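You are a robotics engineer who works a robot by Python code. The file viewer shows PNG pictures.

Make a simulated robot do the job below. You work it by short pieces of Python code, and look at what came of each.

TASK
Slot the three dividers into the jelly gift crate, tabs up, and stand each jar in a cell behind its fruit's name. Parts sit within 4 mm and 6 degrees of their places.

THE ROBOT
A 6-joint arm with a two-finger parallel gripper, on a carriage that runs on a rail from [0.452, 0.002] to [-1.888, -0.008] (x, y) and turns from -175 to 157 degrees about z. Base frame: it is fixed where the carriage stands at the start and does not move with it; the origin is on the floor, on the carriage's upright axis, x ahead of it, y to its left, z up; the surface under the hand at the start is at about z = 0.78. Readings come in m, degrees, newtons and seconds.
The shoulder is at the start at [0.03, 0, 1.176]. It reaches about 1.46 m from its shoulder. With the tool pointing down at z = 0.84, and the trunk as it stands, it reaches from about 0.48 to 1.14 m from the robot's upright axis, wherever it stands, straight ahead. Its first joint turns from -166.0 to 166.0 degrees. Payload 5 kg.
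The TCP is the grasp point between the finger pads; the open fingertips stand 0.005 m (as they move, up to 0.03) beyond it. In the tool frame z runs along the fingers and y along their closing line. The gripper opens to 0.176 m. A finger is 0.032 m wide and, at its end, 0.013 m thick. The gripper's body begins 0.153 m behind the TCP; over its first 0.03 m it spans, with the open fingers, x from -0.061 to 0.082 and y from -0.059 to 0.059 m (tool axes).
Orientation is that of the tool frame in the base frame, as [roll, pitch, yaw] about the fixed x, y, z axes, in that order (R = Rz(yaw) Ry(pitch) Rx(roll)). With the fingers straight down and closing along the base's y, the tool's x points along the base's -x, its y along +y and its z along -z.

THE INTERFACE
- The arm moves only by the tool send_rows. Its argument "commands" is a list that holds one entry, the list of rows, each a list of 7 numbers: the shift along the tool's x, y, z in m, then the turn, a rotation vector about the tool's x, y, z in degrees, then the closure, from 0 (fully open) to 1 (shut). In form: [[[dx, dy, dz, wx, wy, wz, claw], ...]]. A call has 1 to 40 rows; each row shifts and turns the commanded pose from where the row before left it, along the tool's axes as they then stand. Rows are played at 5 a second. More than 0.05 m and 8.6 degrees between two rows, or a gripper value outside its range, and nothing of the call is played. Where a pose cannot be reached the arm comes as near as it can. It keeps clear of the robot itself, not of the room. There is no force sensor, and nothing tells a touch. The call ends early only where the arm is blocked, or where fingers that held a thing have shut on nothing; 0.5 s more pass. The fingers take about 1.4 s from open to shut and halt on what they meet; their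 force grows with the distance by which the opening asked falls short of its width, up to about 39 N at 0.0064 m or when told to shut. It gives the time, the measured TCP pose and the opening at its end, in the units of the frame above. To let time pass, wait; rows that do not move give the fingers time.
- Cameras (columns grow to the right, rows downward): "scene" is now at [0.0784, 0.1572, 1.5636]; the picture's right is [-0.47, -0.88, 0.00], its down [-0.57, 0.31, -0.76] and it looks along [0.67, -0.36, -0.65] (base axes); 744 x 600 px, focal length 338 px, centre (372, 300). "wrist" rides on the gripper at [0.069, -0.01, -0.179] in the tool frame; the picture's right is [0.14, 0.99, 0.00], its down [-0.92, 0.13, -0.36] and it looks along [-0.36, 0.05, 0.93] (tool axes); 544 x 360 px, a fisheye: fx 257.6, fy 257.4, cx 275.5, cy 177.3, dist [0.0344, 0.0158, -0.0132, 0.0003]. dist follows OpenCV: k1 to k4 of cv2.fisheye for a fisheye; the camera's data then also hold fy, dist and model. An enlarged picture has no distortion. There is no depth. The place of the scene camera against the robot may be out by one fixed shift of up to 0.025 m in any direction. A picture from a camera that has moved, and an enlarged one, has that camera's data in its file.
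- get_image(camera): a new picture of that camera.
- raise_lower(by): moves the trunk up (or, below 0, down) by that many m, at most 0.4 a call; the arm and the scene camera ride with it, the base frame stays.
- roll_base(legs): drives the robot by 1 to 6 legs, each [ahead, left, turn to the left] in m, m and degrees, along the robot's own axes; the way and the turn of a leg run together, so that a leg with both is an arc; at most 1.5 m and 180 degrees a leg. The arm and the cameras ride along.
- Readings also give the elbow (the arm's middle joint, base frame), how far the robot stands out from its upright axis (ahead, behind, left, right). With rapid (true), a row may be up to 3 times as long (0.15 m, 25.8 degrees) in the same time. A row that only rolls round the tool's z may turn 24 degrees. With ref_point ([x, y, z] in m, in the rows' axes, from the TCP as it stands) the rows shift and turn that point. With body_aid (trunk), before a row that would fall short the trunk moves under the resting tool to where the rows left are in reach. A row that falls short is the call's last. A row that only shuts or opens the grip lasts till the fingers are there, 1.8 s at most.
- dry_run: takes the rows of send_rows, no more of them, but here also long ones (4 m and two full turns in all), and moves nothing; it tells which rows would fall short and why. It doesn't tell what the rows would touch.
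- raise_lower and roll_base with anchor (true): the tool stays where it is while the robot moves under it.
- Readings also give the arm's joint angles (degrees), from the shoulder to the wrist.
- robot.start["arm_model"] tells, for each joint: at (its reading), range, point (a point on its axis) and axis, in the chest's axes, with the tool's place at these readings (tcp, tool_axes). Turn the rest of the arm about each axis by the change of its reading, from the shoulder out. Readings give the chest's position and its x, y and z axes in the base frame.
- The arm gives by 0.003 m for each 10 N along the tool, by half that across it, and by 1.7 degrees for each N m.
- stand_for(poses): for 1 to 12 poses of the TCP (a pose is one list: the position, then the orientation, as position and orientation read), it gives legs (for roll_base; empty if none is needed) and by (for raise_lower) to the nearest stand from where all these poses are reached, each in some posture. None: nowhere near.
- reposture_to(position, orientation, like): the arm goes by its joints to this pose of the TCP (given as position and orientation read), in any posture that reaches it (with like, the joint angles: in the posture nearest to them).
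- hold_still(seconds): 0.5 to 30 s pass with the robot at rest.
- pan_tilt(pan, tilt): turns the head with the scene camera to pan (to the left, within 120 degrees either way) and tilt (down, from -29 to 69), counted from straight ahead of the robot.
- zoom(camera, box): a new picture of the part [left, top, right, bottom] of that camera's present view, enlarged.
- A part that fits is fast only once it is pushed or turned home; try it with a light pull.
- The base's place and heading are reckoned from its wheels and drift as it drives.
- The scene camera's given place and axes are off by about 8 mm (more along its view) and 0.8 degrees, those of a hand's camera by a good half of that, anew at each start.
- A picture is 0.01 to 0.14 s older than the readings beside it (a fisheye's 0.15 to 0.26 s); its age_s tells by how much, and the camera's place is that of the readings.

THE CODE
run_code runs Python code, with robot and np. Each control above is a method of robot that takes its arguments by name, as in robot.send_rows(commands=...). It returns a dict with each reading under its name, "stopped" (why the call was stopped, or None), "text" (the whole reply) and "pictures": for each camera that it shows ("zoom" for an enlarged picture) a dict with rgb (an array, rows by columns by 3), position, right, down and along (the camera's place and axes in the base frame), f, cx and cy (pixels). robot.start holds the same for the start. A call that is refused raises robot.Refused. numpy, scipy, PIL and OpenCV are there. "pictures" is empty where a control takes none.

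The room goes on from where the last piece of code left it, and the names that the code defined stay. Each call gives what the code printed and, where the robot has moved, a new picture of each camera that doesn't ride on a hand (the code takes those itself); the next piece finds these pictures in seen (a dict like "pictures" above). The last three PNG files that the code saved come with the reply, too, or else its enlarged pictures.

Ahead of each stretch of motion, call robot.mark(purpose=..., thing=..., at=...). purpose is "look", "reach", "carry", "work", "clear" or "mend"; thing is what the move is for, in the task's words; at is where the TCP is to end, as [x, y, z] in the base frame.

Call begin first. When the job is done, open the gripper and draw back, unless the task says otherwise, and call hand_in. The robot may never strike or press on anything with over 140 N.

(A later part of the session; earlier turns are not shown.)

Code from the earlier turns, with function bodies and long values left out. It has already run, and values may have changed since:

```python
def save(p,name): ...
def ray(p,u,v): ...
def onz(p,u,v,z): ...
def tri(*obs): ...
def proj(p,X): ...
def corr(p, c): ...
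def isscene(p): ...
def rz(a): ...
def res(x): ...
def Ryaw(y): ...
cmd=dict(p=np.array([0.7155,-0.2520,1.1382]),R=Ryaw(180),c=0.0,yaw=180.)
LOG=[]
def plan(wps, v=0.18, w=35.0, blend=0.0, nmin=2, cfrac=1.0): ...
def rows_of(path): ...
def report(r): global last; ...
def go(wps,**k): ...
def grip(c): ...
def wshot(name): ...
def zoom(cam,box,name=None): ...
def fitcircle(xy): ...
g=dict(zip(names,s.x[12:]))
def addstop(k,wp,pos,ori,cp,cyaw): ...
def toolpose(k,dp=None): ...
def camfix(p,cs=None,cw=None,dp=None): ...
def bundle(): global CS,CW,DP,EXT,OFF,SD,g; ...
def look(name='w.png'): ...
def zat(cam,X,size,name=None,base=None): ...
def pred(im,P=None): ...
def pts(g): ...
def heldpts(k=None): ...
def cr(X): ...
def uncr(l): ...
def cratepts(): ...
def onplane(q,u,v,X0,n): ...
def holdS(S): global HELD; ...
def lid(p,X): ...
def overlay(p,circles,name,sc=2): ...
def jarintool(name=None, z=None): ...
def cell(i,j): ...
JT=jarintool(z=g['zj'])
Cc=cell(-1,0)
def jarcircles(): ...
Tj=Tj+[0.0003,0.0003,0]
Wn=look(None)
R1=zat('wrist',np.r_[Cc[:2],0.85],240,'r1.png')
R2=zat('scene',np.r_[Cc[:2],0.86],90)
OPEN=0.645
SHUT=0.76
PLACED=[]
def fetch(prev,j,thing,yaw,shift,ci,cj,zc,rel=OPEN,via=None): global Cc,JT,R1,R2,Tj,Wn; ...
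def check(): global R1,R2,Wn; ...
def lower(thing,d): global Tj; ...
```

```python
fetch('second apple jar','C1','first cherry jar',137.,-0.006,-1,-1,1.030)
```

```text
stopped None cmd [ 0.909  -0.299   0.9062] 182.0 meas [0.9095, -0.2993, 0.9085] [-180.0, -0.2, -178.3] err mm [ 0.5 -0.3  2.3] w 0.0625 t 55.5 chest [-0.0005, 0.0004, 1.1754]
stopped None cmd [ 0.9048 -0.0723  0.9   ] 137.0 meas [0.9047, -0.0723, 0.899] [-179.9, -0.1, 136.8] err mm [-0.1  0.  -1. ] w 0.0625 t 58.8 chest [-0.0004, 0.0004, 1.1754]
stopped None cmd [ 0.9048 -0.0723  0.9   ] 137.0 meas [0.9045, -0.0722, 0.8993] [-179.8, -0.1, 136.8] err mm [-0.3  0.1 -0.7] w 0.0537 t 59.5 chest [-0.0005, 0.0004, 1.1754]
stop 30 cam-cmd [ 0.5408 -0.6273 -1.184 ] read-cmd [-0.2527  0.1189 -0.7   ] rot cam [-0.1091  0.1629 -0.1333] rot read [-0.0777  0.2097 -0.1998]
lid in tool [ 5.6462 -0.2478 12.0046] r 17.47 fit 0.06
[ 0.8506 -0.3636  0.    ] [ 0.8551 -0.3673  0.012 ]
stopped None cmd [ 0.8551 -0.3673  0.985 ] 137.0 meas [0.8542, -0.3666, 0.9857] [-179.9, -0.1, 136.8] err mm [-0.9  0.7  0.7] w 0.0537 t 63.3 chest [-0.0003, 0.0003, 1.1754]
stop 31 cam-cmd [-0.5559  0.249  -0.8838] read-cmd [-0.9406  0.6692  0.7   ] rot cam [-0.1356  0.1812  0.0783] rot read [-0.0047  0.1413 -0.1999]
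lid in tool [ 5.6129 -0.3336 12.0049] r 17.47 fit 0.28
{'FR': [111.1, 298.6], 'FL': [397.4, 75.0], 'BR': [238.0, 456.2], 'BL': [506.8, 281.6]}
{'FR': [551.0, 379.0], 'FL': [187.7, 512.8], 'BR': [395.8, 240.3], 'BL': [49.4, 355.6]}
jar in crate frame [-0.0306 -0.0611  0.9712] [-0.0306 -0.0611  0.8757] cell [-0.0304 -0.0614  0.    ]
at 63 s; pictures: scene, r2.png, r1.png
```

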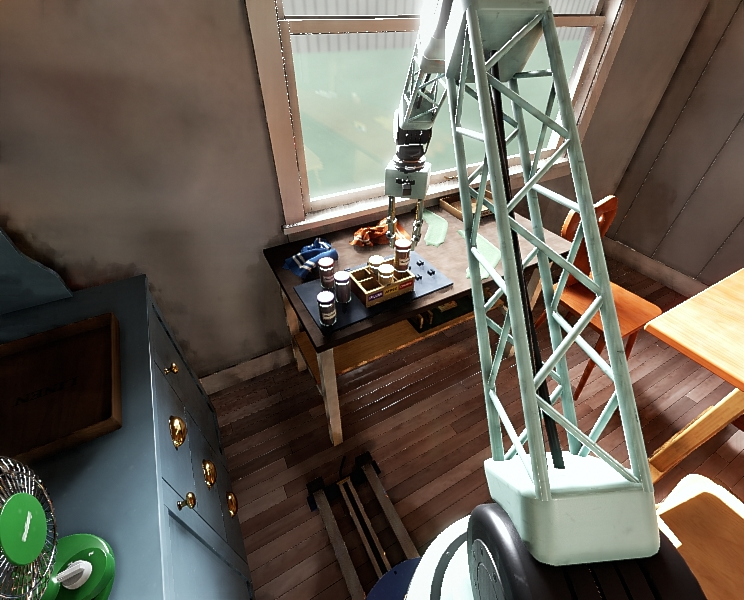

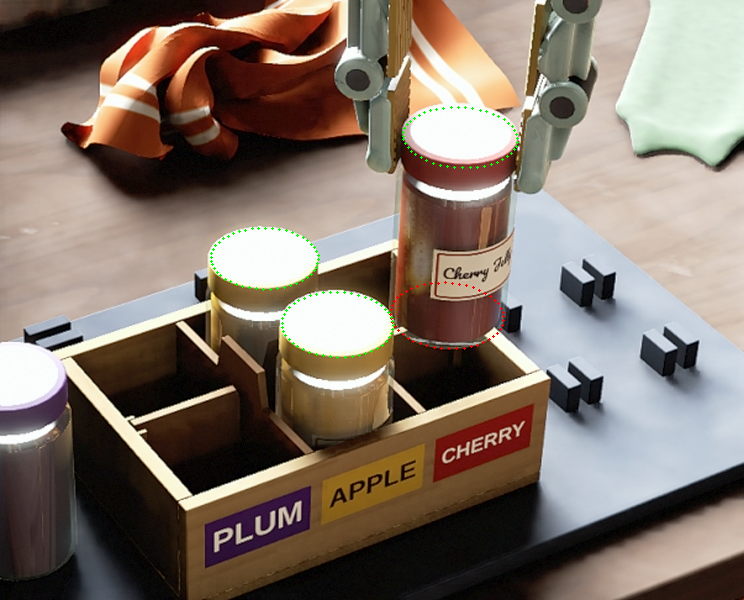

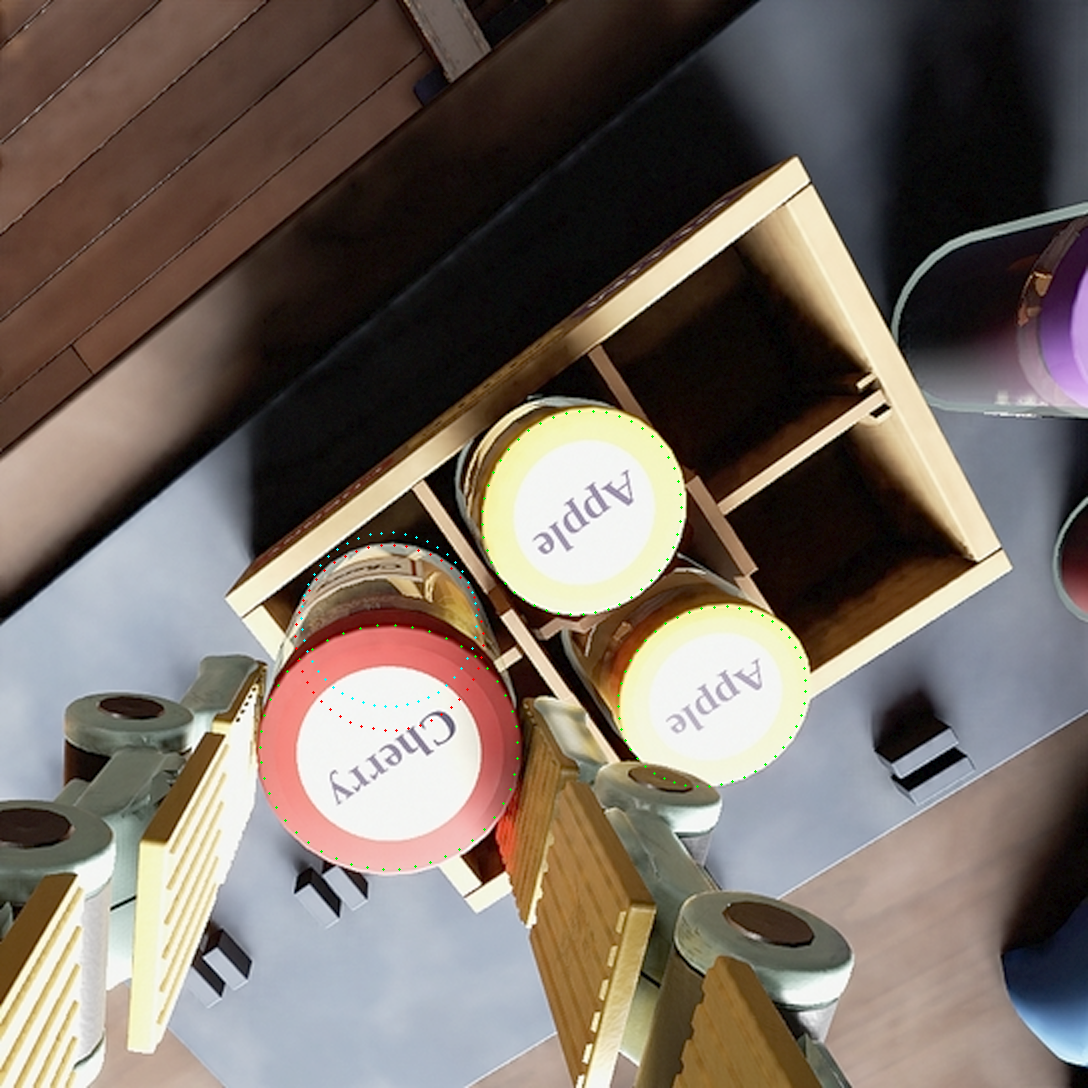

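```python
def lower(thing,d):
    global Tj
    Tj=Tj+np.r_[d,0];z=0.9062+(JT[2]-0.0127)
    robot.mark(purpose='carry',thing=thing,at=[Tj[0],Tj[1],z])
    r=go([([Tj[0],Tj[1],0.981],cmd['yaw'],SHUT),([Tj[0],Tj[1],z],cmd['yaw'],SHUT)],v=0.07)
    check()
lower('first cherry jar',[0.0003,0.0])
```

```text
stopped None cmd [ 0.8554 -0.3673  0.9055] 137.0 meas [0.8562, -0.3694, 0.9056] [-179.9, -0.1, 136.9] err mm [ 0.8 -2.1  0.1] w 0.0537 t 65.4 chest [-0.0004, 0.0004, 1.1754]
stop 32 cam-cmd [ 0.8178 -0.9978  1.3503] read-cmd [ 0.7594 -2.1308  0.0954] rot cam [-0.0048  0.049   0.0219] rot read [-0.0048  0.1413 -0.0999]
lid in tool [ 5.6253 -0.291  12.0046] r 17.53 fit 0.06
{'FR': [62.9, 290.6], 'BR': [229.1, 487.9]}
{'FR': [551.0, 379.0], 'FL': [187.7, 512.8], 'BR': [395.8, 240.3], 'BL': [49.4, 355.6]}
jar in crate frame [-0.0295 -0.0622  0.8922] [-0.0295 -0.0622  0.7967] cell [-0.0304 -0.0614  0.    ]
at 65 s; pictures: scene, r2.png, r1.png
```

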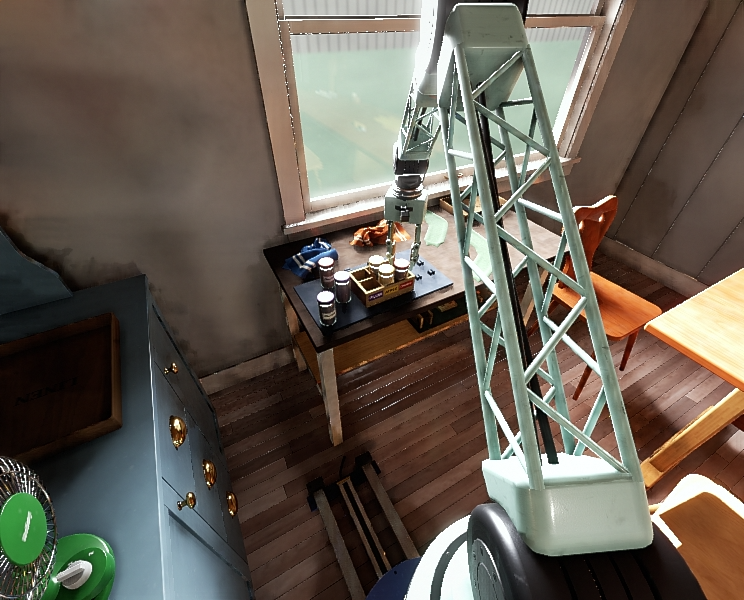

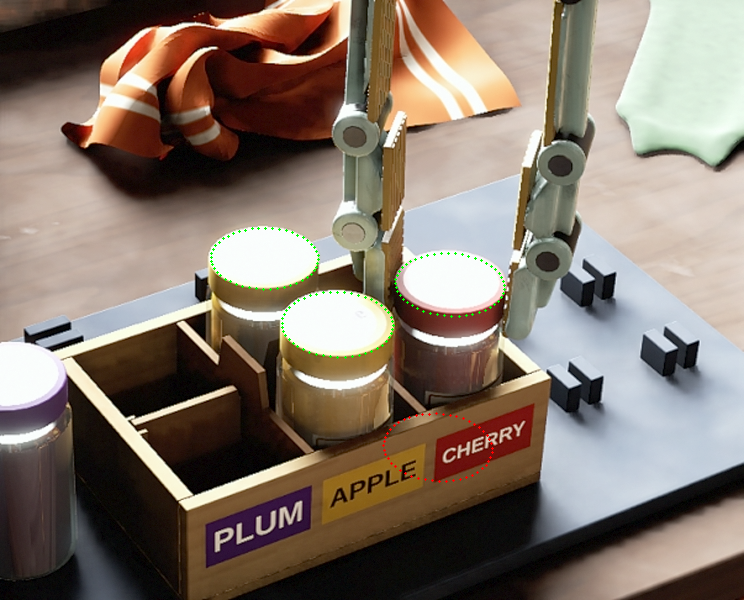

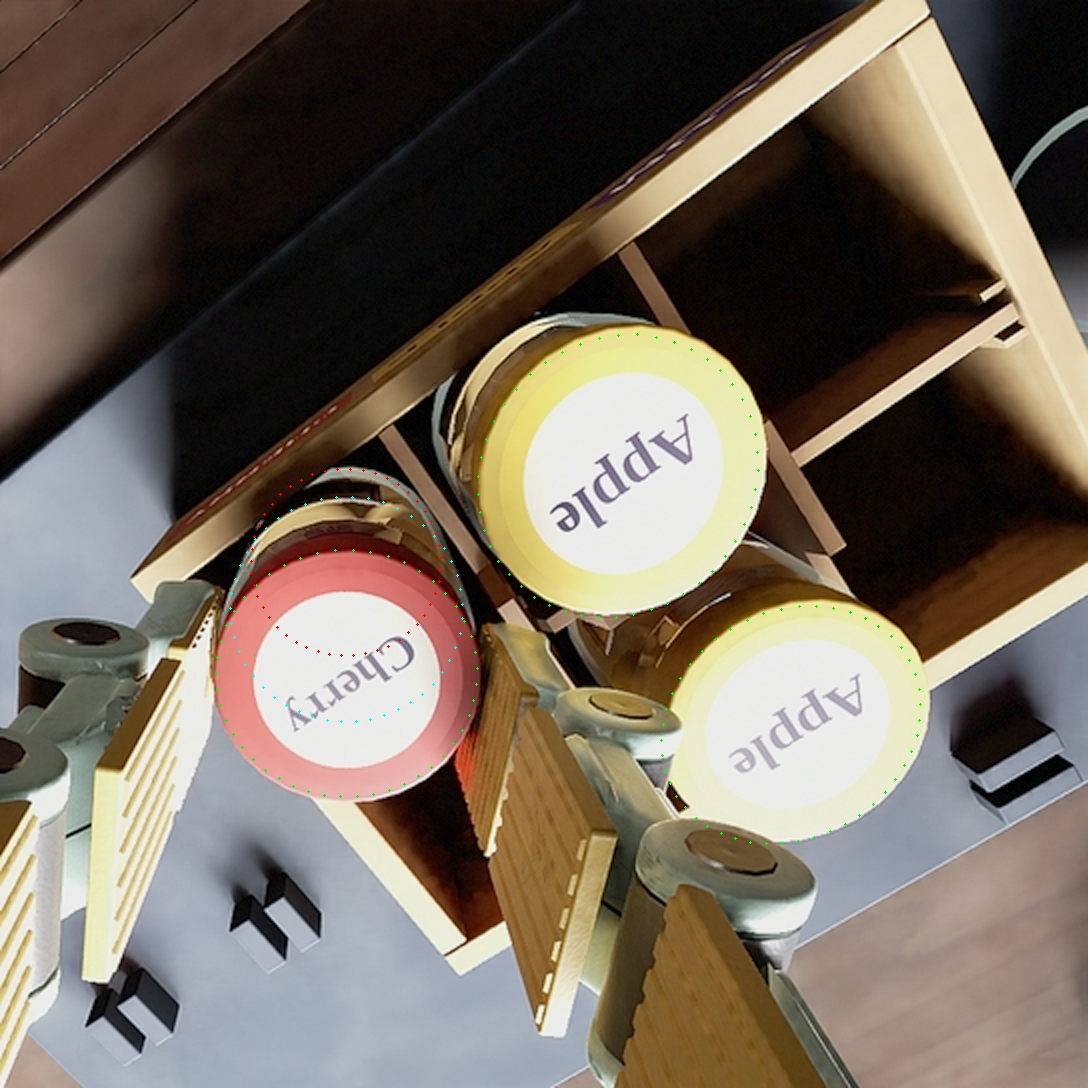

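```python
fetch('first cherry jar','C2','second cherry jar',137.,-0.006,1,-1,1.030)
```

```text
stopped None cmd [ 0.8554 -0.3673  0.9055] 137.0 meas [0.855, -0.3682, 0.9042] [-179.9, -0.1, 136.9] err mm [-0.4 -0.9 -1.3] w 0.0623 t 66.2 chest [-0.0005, 0.0004, 1.1754]
stopped None cmd [ 0.9926 -0.1472  0.9   ] 137.0 meas [0.9937, -0.1472, 0.8989] [-179.9, -0.2, 137.0] err mm [ 1.1  0.  -1.1] w 0.0623 t 69.7 chest [-0.0003, 0.0004, 1.1754]
stopped None cmd [ 0.9926 -0.1472  0.9   ] 137.0 meas [0.9927, -0.1477, 0.9006] [-179.9, -0.1, 136.8] err mm [ 0.1 -0.5  0.6] w 0.0539 t 70.2 chest [-0.0005, 0.0004, 1.1754]
stop 35 cam-cmd [ 1.2996 -0.6393  2.182 ] read-cmd [ 0.1411 -0.4578  0.6   ] rot cam [0.0441 0.0883 0.055 ] rot read [-0.0047  0.1413 -0.1999]
lid in tool [ 6.3663  0.7501 13.176 ] r 17.59 fit 0.05
[ 0.9114 -0.3615  0.    ] [ 0.9157 -0.3664  0.0132]
stopped None cmd [ 0.9157 -0.3664  0.985 ] 137.0 meas [0.9154, -0.3672, 0.9852] [-179.9, -0.2, 137.0] err mm [-0.3 -0.8  0.2] w 0.0539 t 73.7 chest [-0.0005, 0.0004, 1.1754]
stop 36 cam-cmd [-0.7481 -1.1343  0.6625] read-cmd [-0.3497 -0.8311  0.2   ] rot cam [-0.0436 -0.0323  0.0066] rot read [0.0633 0.2145 0.0002]
lid in tool [ 6.3938 -0.3991 13.1762] r 17.54 fit 0.14
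{'FR': [86.5, 267.4], 'FL': [372.9, 20.2], 'BR': [224.0, 438.0], 'BL': [492.8, 247.9]}
{'FR': [580.6, 408.6], 'FL': [217.3, 542.4], 'BR': [425.4, 269.9], 'BL': [79.0, 385.2]}
jar in crate frame [ 0.0303 -0.0618  0.9703] [ 0.0303 -0.0618  0.8748] cell [ 0.0304 -0.0614  0.    ]
at 74 s; pictures: scene, r2.png, r1.png
```

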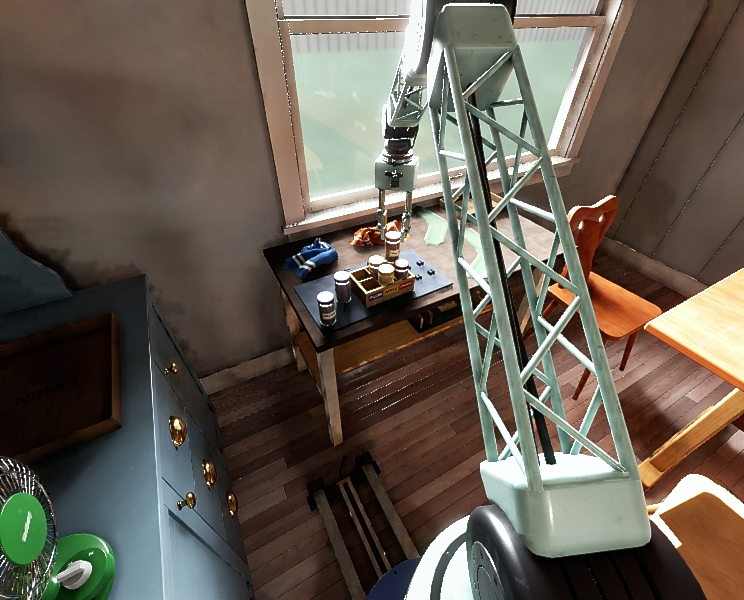

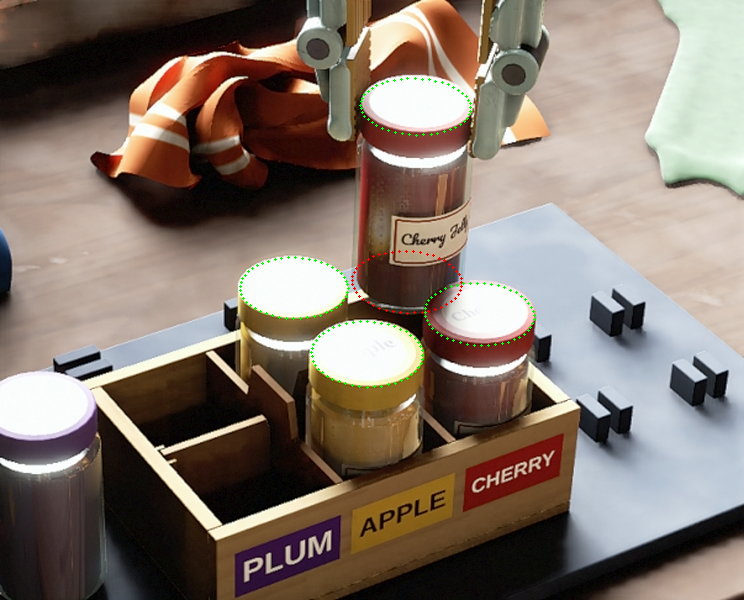

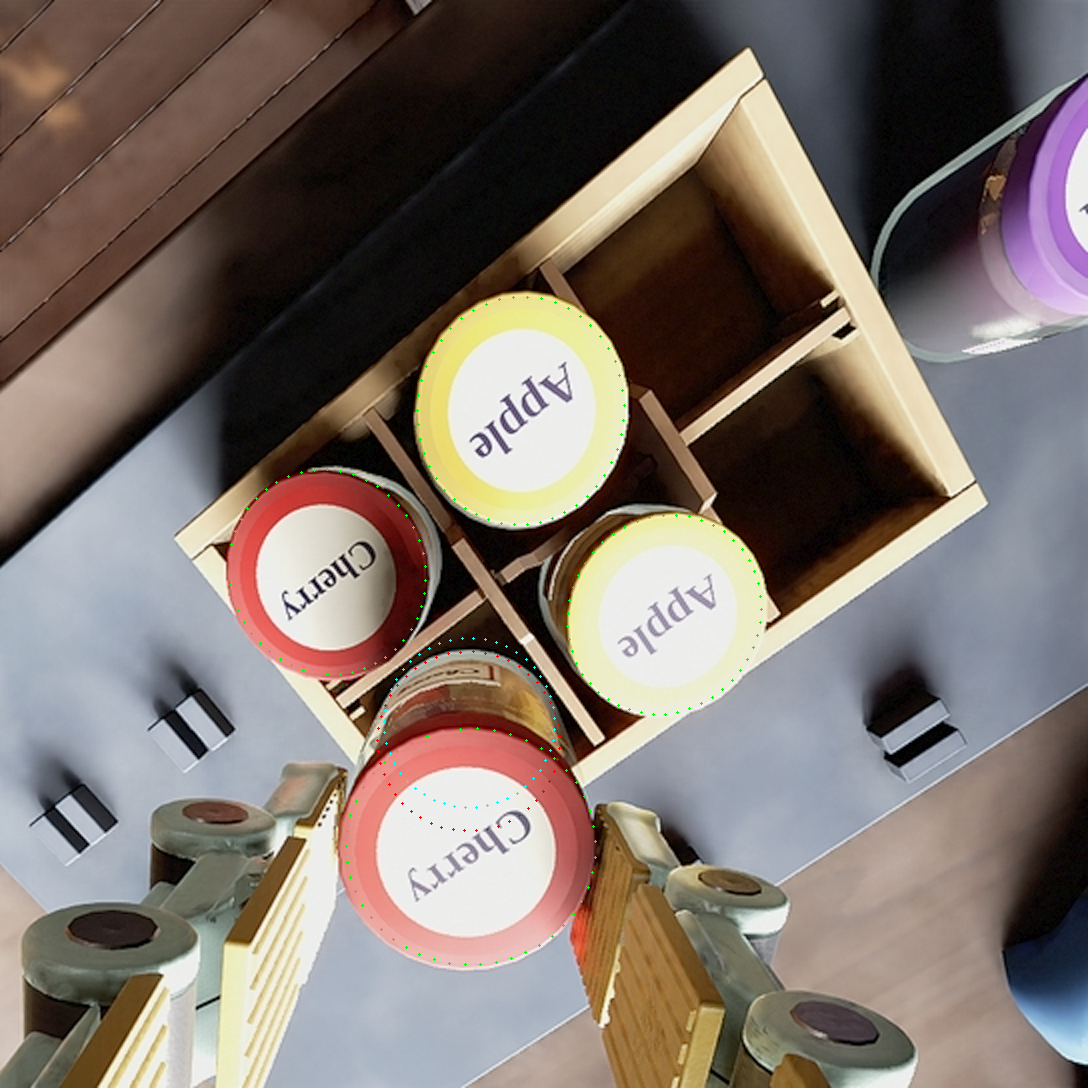

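```python
JT[1]=-0.0004
lower('second cherry jar',[0.0014,0.0003])
```

```text
stopped None cmd [ 0.9171 -0.3661  0.9067] 137.0 meas [0.9153, -0.3669, 0.9076] [179.9, -0.2, 136.9] err mm [-1.8 -0.8  0.9] w 0.0539 t 75.8 chest [-0.0006, 0.0004, 1.1754]
stop 37 cam-cmd [-0.5618 -1.3029  1.6467] read-cmd [-1.8497 -0.8311  0.924 ] rot cam [ 0.1847  0.0497 -0.0761] rot read [ 0.2096  0.0779 -0.1002]
lid in tool [ 6.3705 -0.3464 13.1761] r 17.59 fit 0.07
{'FR': [23.1, 248.2], 'BR': [208.9, 468.3]}
{'FR': [580.6, 408.6], 'FL': [217.3, 542.4], 'BR': [425.4, 269.9], 'BL': [79.0, 385.2]}
jar in crate frame [ 0.0306 -0.0624  0.8924] [ 0.0306 -0.0624  0.7969] cell [ 0.0304 -0.0614  0.    ]
at 76 s; pictures: scene, r2.png, r1.png
```

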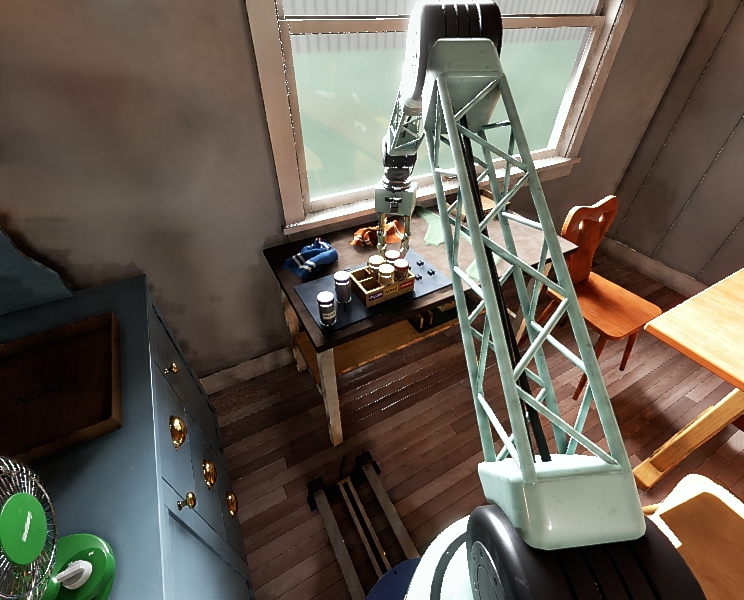

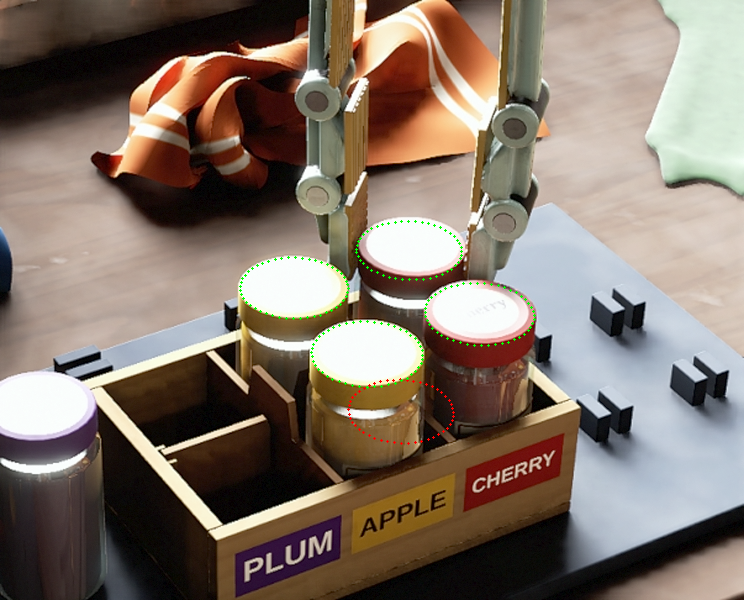

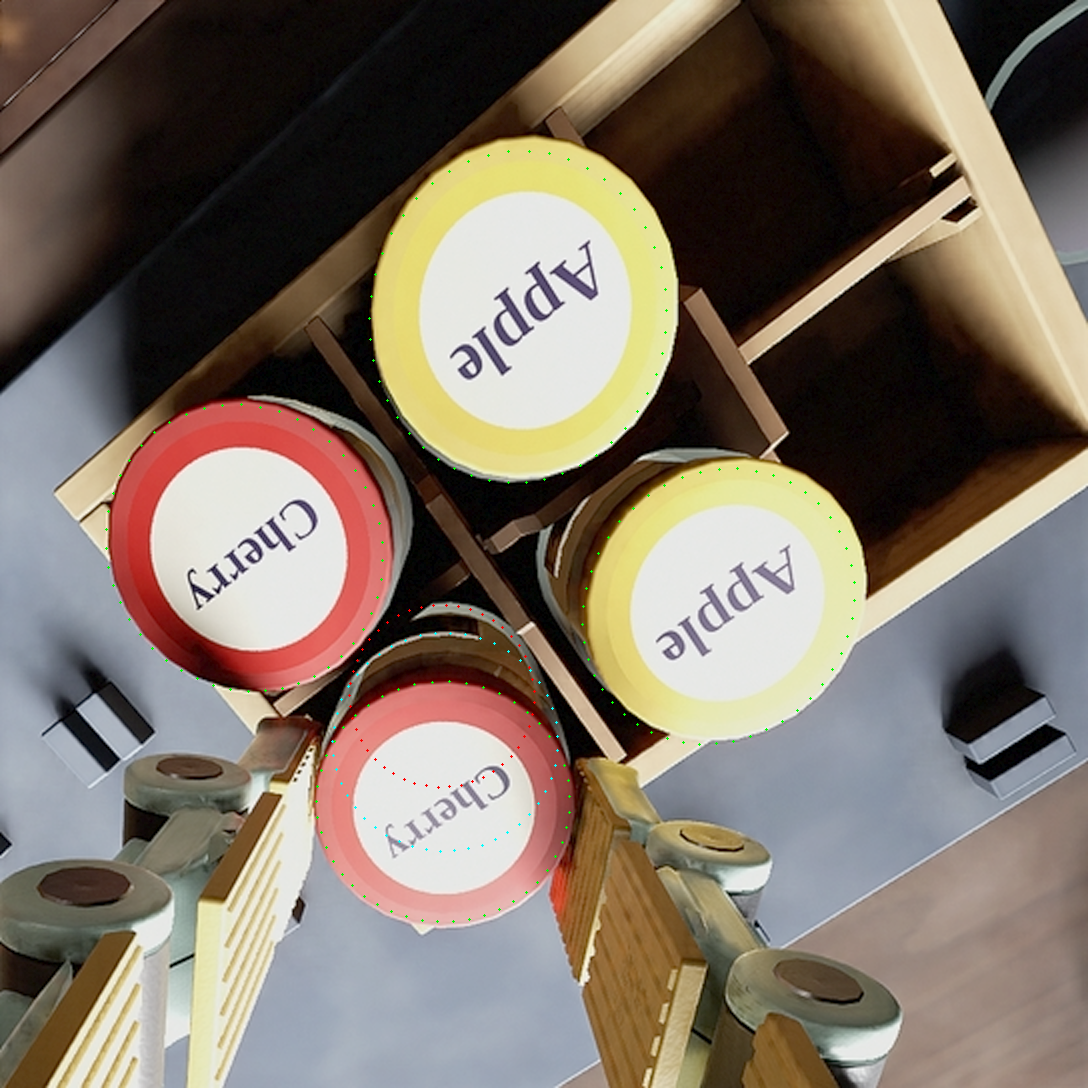

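```python
_jit=jarintool
def jarintool(name=None,z=None):
    j=_jit(name,z)
    if abs(j[1])<0.002: j[1]=-0.0003
    return j
fetch('second cherry jar','P2','first plum jar',137.,0.006,1,1,1.000)
```

```text
stopped None cmd [ 0.9171 -0.3661  0.9067] 137.0 meas [0.9157, -0.3667, 0.9076] [180.0, 0.2, 137.0] err mm [-1.4 -0.6  0.9] w 0.0621 t 76.7 chest [-0.0006, 0.0004, 1.1754]
stopped None cmd [ 0.8842 -0.1545  0.9   ] 137.0 meas [0.882, -0.1556, 0.899] [180.0, 0.1, 137.0] err mm [-2.2 -1.1 -1. ] w 0.0621 t 79.6 chest [-0.0005, 0.0004, 1.1754]
stopped None cmd [ 0.8842 -0.1545  0.9   ] 137.0 meas [0.882, -0.1554, 0.8994] [-179.9, 0.2, 137.0] err mm [-2.2 -0.9 -0.6] w 0.0535 t 80.4 chest [-0.0005, 0.0004, 1.1754]
stop 40 cam-cmd [-0.8672 -1.3759 -0.1879] read-cmd [-2.1906 -0.8815 -0.6   ] rot cam [-0.1969 -0.0741 -0.006 ] rot read [-0.2095 -0.0781 -0.0002]
lid in tool [-5.8551 -0.2998 12.2932] r 17.68 fit 0.06
[ 0.9071 -0.2394  0.    ] [ 0.9033 -0.2351  0.0123]
stopped None cmd [ 0.9033 -0.2351  0.985 ] 137.0 meas [0.9026, -0.2358, 0.985] [-180.0, 0.0, 137.0] err mm [-0.7 -0.7  0. ] w 0.0535 t 82.6 chest [-0.0004, 0.0003, 1.1754]
stop 41 cam-cmd [0.0768 0.7204 2.28  ] read-cmd [-0.6644 -0.6597  0.    ] rot cam [ 0.0356 -0.0049  0.043 ] rot read [-0.  0. -0.]
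lid in tool [-5.8257 -0.3098 12.2932] r 17.63 fit 0.06
{'FR': [43.6, 306.4], 'FL': [291.6, 95.4], 'BR': [192.6, 456.3], 'BL': [430.7, 289.8]}
{'FR': [699.1, 371.5], 'FL': [335.8, 505.3], 'BR': [543.9, 232.8], 'BL': [197.5, 348.1]}
jar in crate frame [0.0305 0.0609 0.9716] [0.0305 0.0609 0.8761] cell [0.0304 0.0608 0.    ]
at 83 s; pictures: scene, r2.png, r1.png
```

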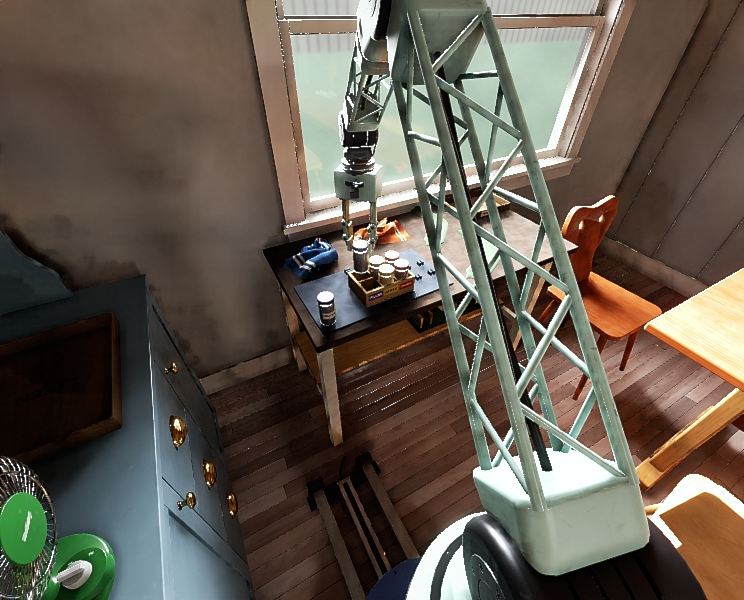

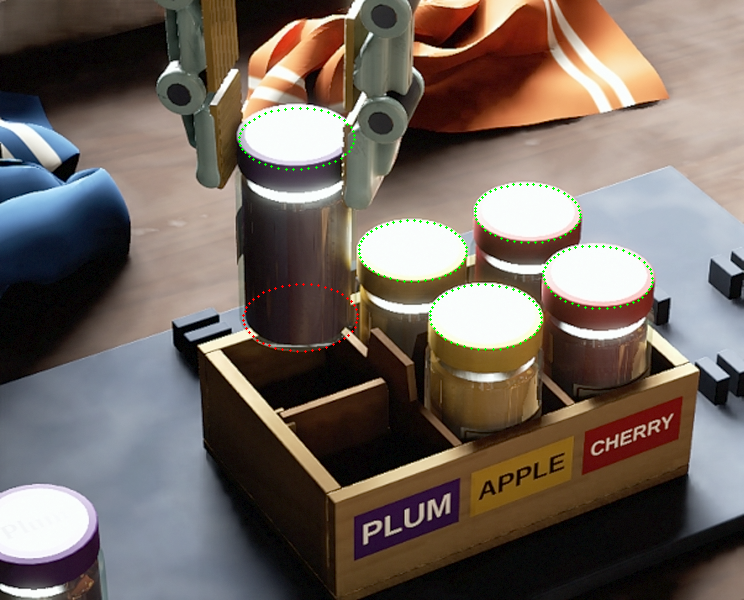

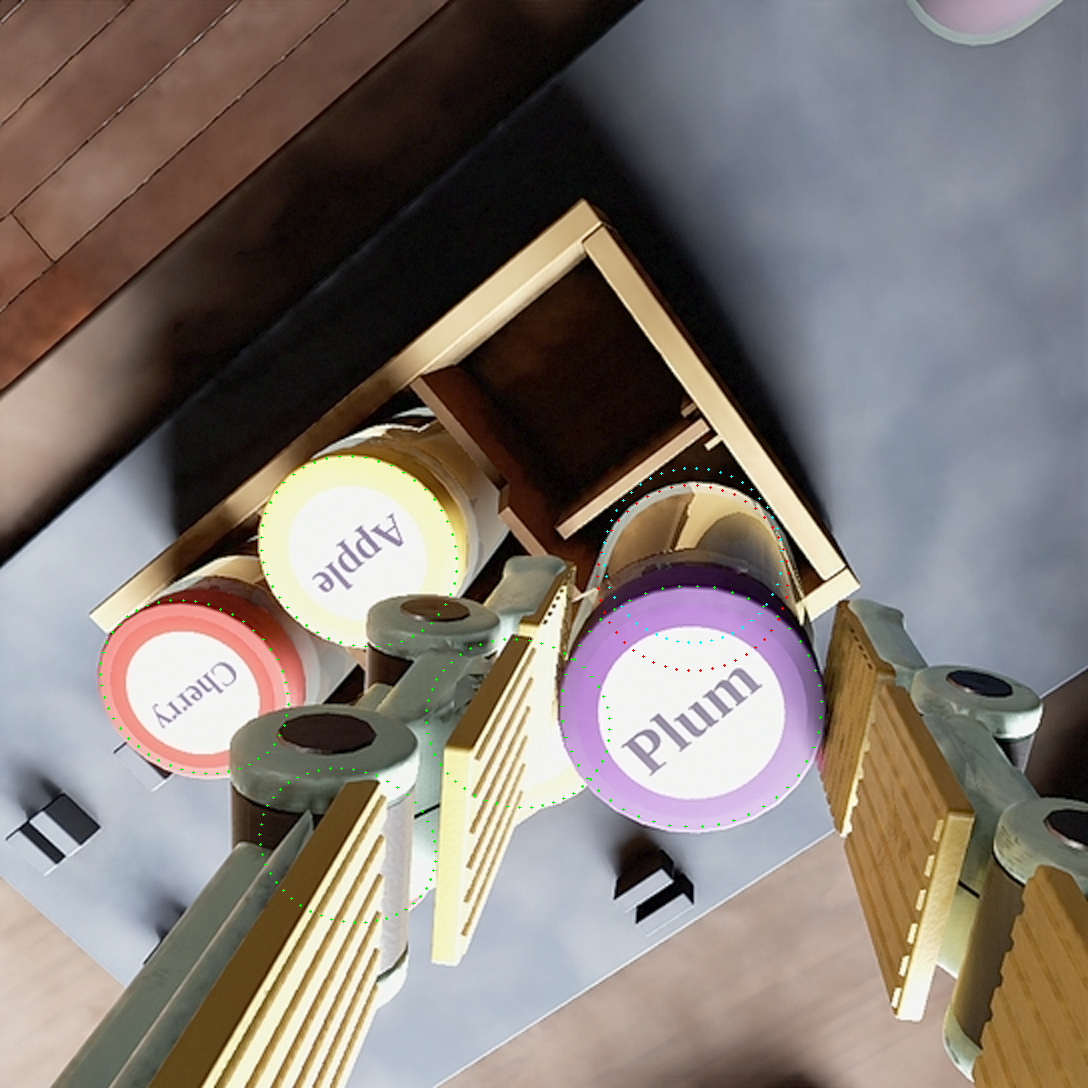

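```python
lower('first plum jar',[0.0006,-0.0006])
```

```text
stopped None cmd [ 0.9039 -0.2357  0.9058] 137.0 meas [0.9033, -0.236, 0.906] [179.9, -0.1, 137.0] err mm [-0.6 -0.3  0.2] w 0.0535 t 84.8 chest [-0.0003, 0.0004, 1.1754]
stop 42 cam-cmd [-1.6138 -1.0556 -0.4789] read-cmd [-0.5644 -0.2597  0.2068] rot cam [0.0323 0.0639 0.0777] rot read [ 0.1413  0.0049 -0.0001]
lid in tool [-5.8192 -0.2973 12.2932] r 17.67 fit 0.06
{'FL': [290.5, 22.9], 'BR': [170.6, 481.1], 'BL': [474.0, 278.2]}
{'FR': [699.1, 371.5], 'FL': [335.8, 505.3], 'BR': [543.9, 232.8], 'BL': [197.5, 348.1]}
jar in crate frame [0.0306 0.0599 0.8917] [0.0306 0.0599 0.7962] cell [0.0304 0.0608 0.    ]
at 85 s; pictures: scene, r2.png, r1.png
```

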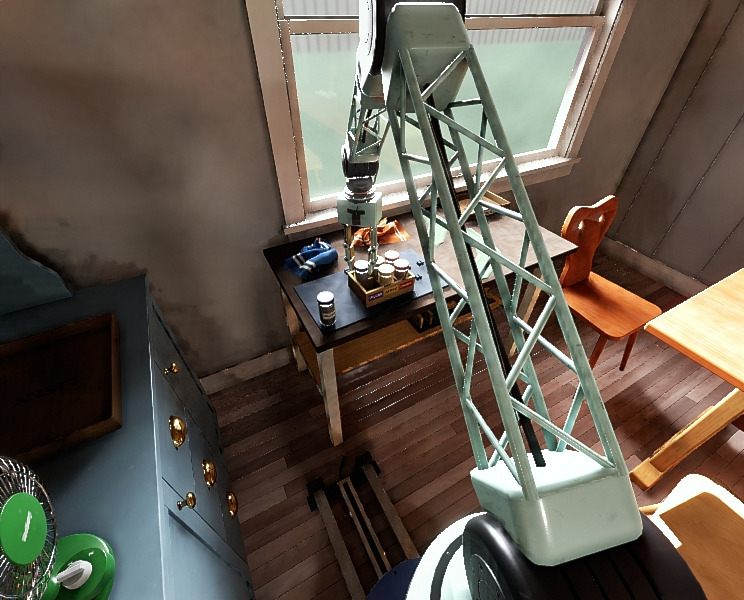

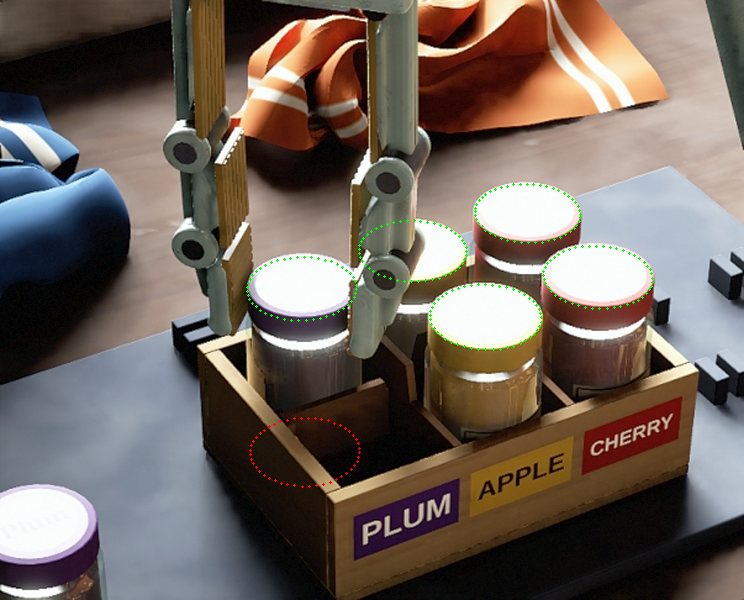

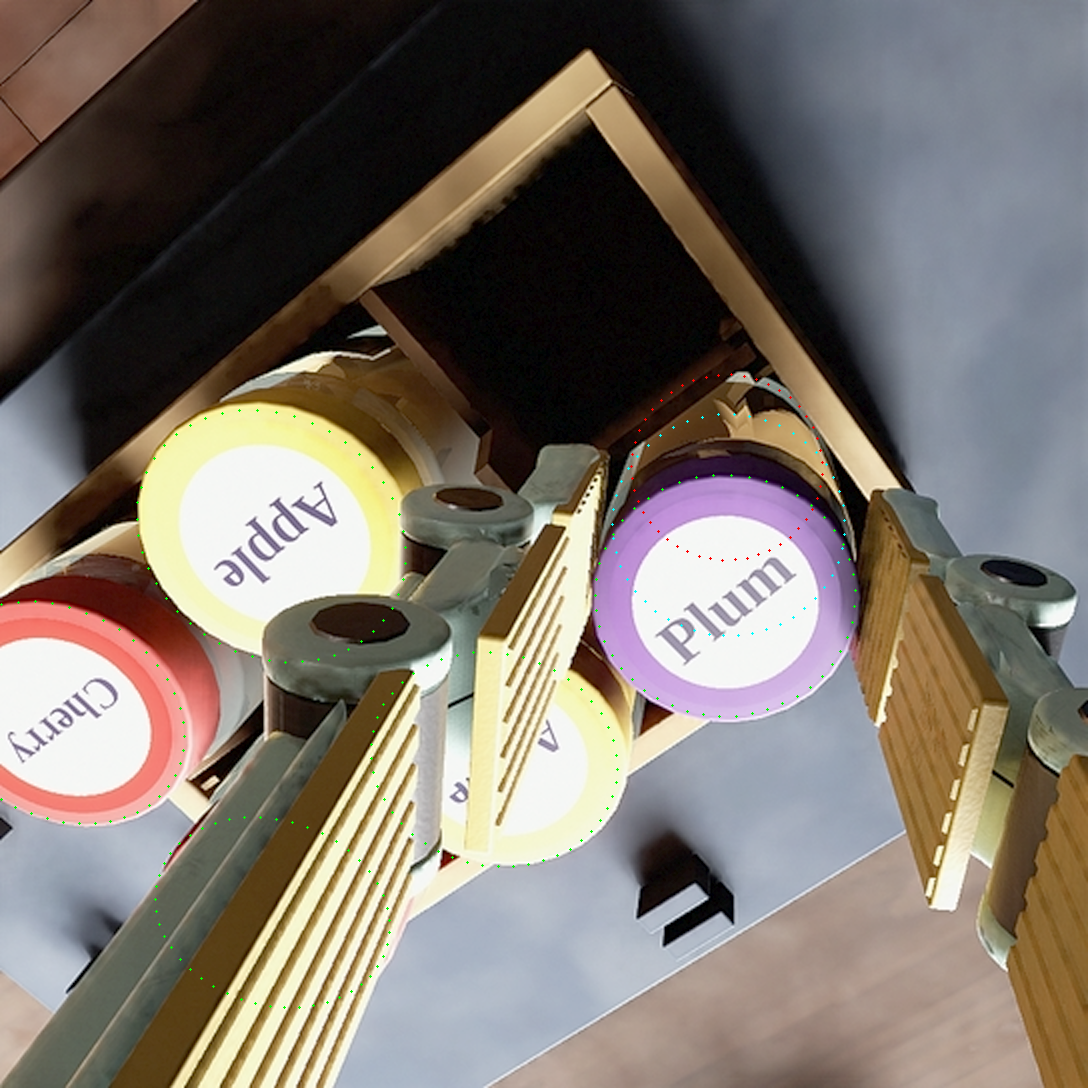

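```python
fetch('first plum jar','P1','second plum jar',137.,0.006,-1,1,1.020)
```

```text
stopped None cmd [ 0.9039 -0.2357  0.9058] 137.0 meas [0.9032, -0.236, 0.9064] [179.9, 0.0, 137.0] err mm [-0.7 -0.3  0.6] w 0.0623 t 85.5 chest [-0.0005, 0.0004, 1.1754]
stopped None cmd [ 0.8111 -0.0673  0.9   ] 137.0 meas [0.8102, -0.0687, 0.8998] [-180.0, -0.1, 137.0] err mm [-0.9 -1.4 -0.2] w 0.0623 t 88.6 chest [-0.0006, 0.0004, 1.1754]
stopped None cmd [ 0.8111 -0.0673  0.9   ] 137.0 meas [0.8098, -0.069, 0.8999] [-180.0, -0.1, 137.0] err mm [-1.3 -1.7 -0.1] w 0.0537 t 89.3 chest [-0.0005, 0.0004, 1.1754]
stop 45 cam-cmd [ 0.198  -0.6444  0.2049] read-cmd [-1.2526 -1.7487 -0.1   ] rot cam [0.0046 0.0928 0.0641] rot read [0.0682 0.0731 0.    ]
lid in tool [-5.7597 -0.3791 12.4898] r 17.64 fit 0.06
[ 0.8464 -0.2415  0.    ] [ 0.8426 -0.2373  0.0125]
stopped None cmd [ 0.8426 -0.2373  0.985 ] 137.0 meas [0.8426, -0.2389, 0.9851] [-180.0, -0.1, 137.0] err mm [ 0.  -1.6  0.1] w 0.0537 t 92.3 chest [-0.0003, 0.0003, 1.1754]
stop 46 cam-cmd [ 0.4842 -2.918   0.1858] read-cmd [ 0.0288 -1.5735  0.1   ] rot cam [-0.0065  0.1202  0.05  ] rot read [0.0682 0.0731 0.    ]
lid in tool [-5.7412 -0.4205 12.49  ] r 17.64 fit 0.06
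{'FR': [65.0, 332.2], 'FL': [317.6, 136.7], 'BR': [204.5, 473.1], 'BL': [446.3, 317.0]}
{'FR': [663.3, 338.4], 'FL': [298.4, 472.8], 'BR': [507.4, 199.1], 'BL': [159.5, 314.9]}
jar in crate frame [-0.0301  0.0597  0.9709] [-0.0301  0.0597  0.8754] cell [-0.0304  0.0608  0.    ]
at 92 s; pictures: scene, r2.png, r1.png
```

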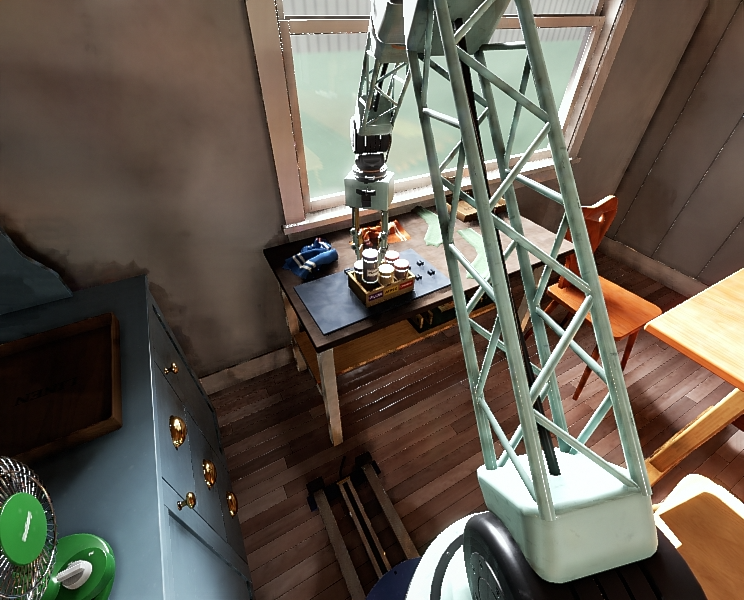

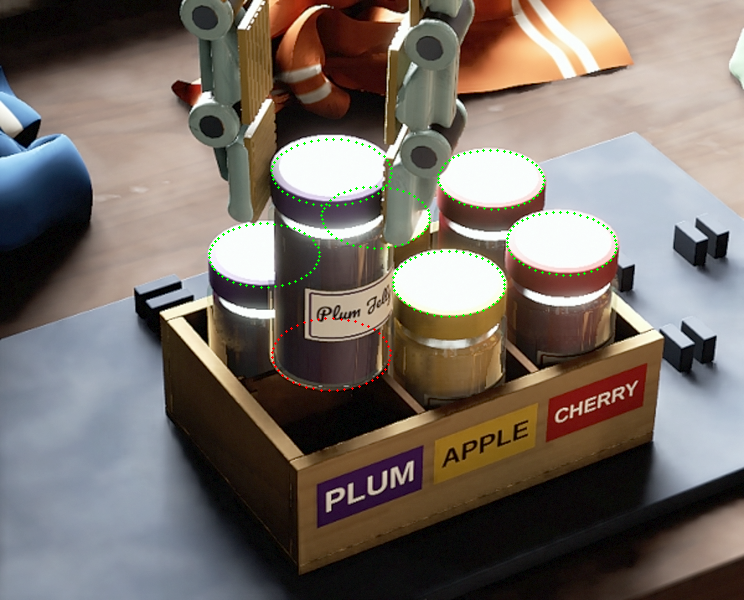

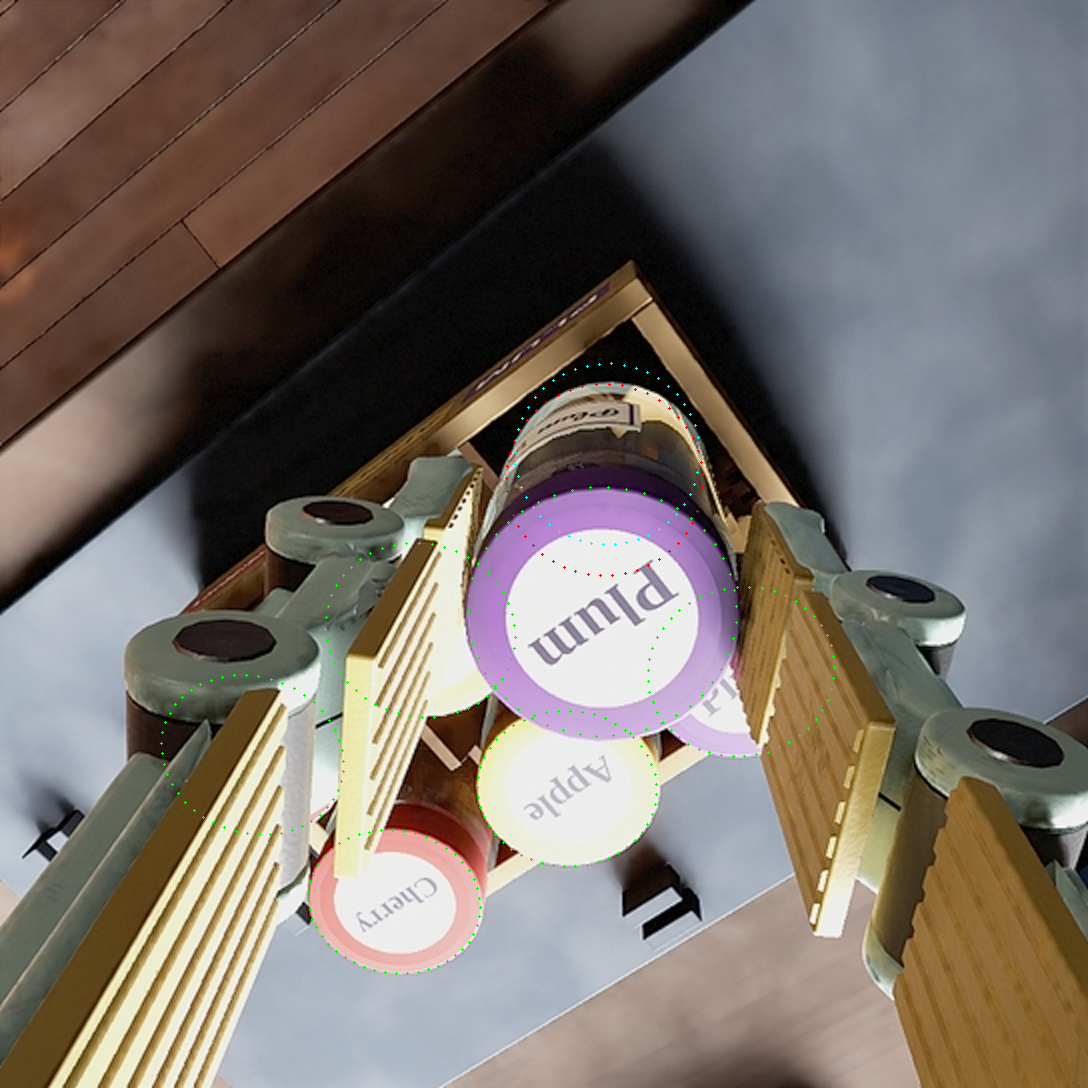

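```python
lower('second plum jar',[0.0001,0.0005])
```

```text
stopped None cmd [ 0.8427 -0.2368  0.906 ] 137.0 meas [0.8421, -0.2386, 0.9074] [179.9, -0.1, 137.0] err mm [-0.6 -1.8  1.4] w 0.0537 t 94.3 chest [-0.0005, 0.0004, 1.1754]
stop 47 cam-cmd [-0.5032 -2.5594  0.6868] read-cmd [-0.5712 -1.7735  1.4102] rot cam [0.0233 0.1083 0.015 ] rot read [ 0.1413  0.0049 -0.0001]
lid in tool [-5.7342 -0.421  12.49  ] r 17.63 fit 0.07
{'FR': [13.4, 327.0], 'FL': [331.8, 83.5], 'BR': [192.5, 491.5], 'BL': [493.9, 308.5]}
{'FR': [663.3, 338.4], 'FL': [298.4, 472.8], 'BR': [507.4, 199.1], 'BL': [159.5, 314.9]}
jar in crate frame [-0.0304  0.0603  0.8923] [-0.0304  0.0603  0.7968] cell [-0.0304  0.0608  0.    ]
at 94 s; pictures: scene, r2.png, r1.png
```

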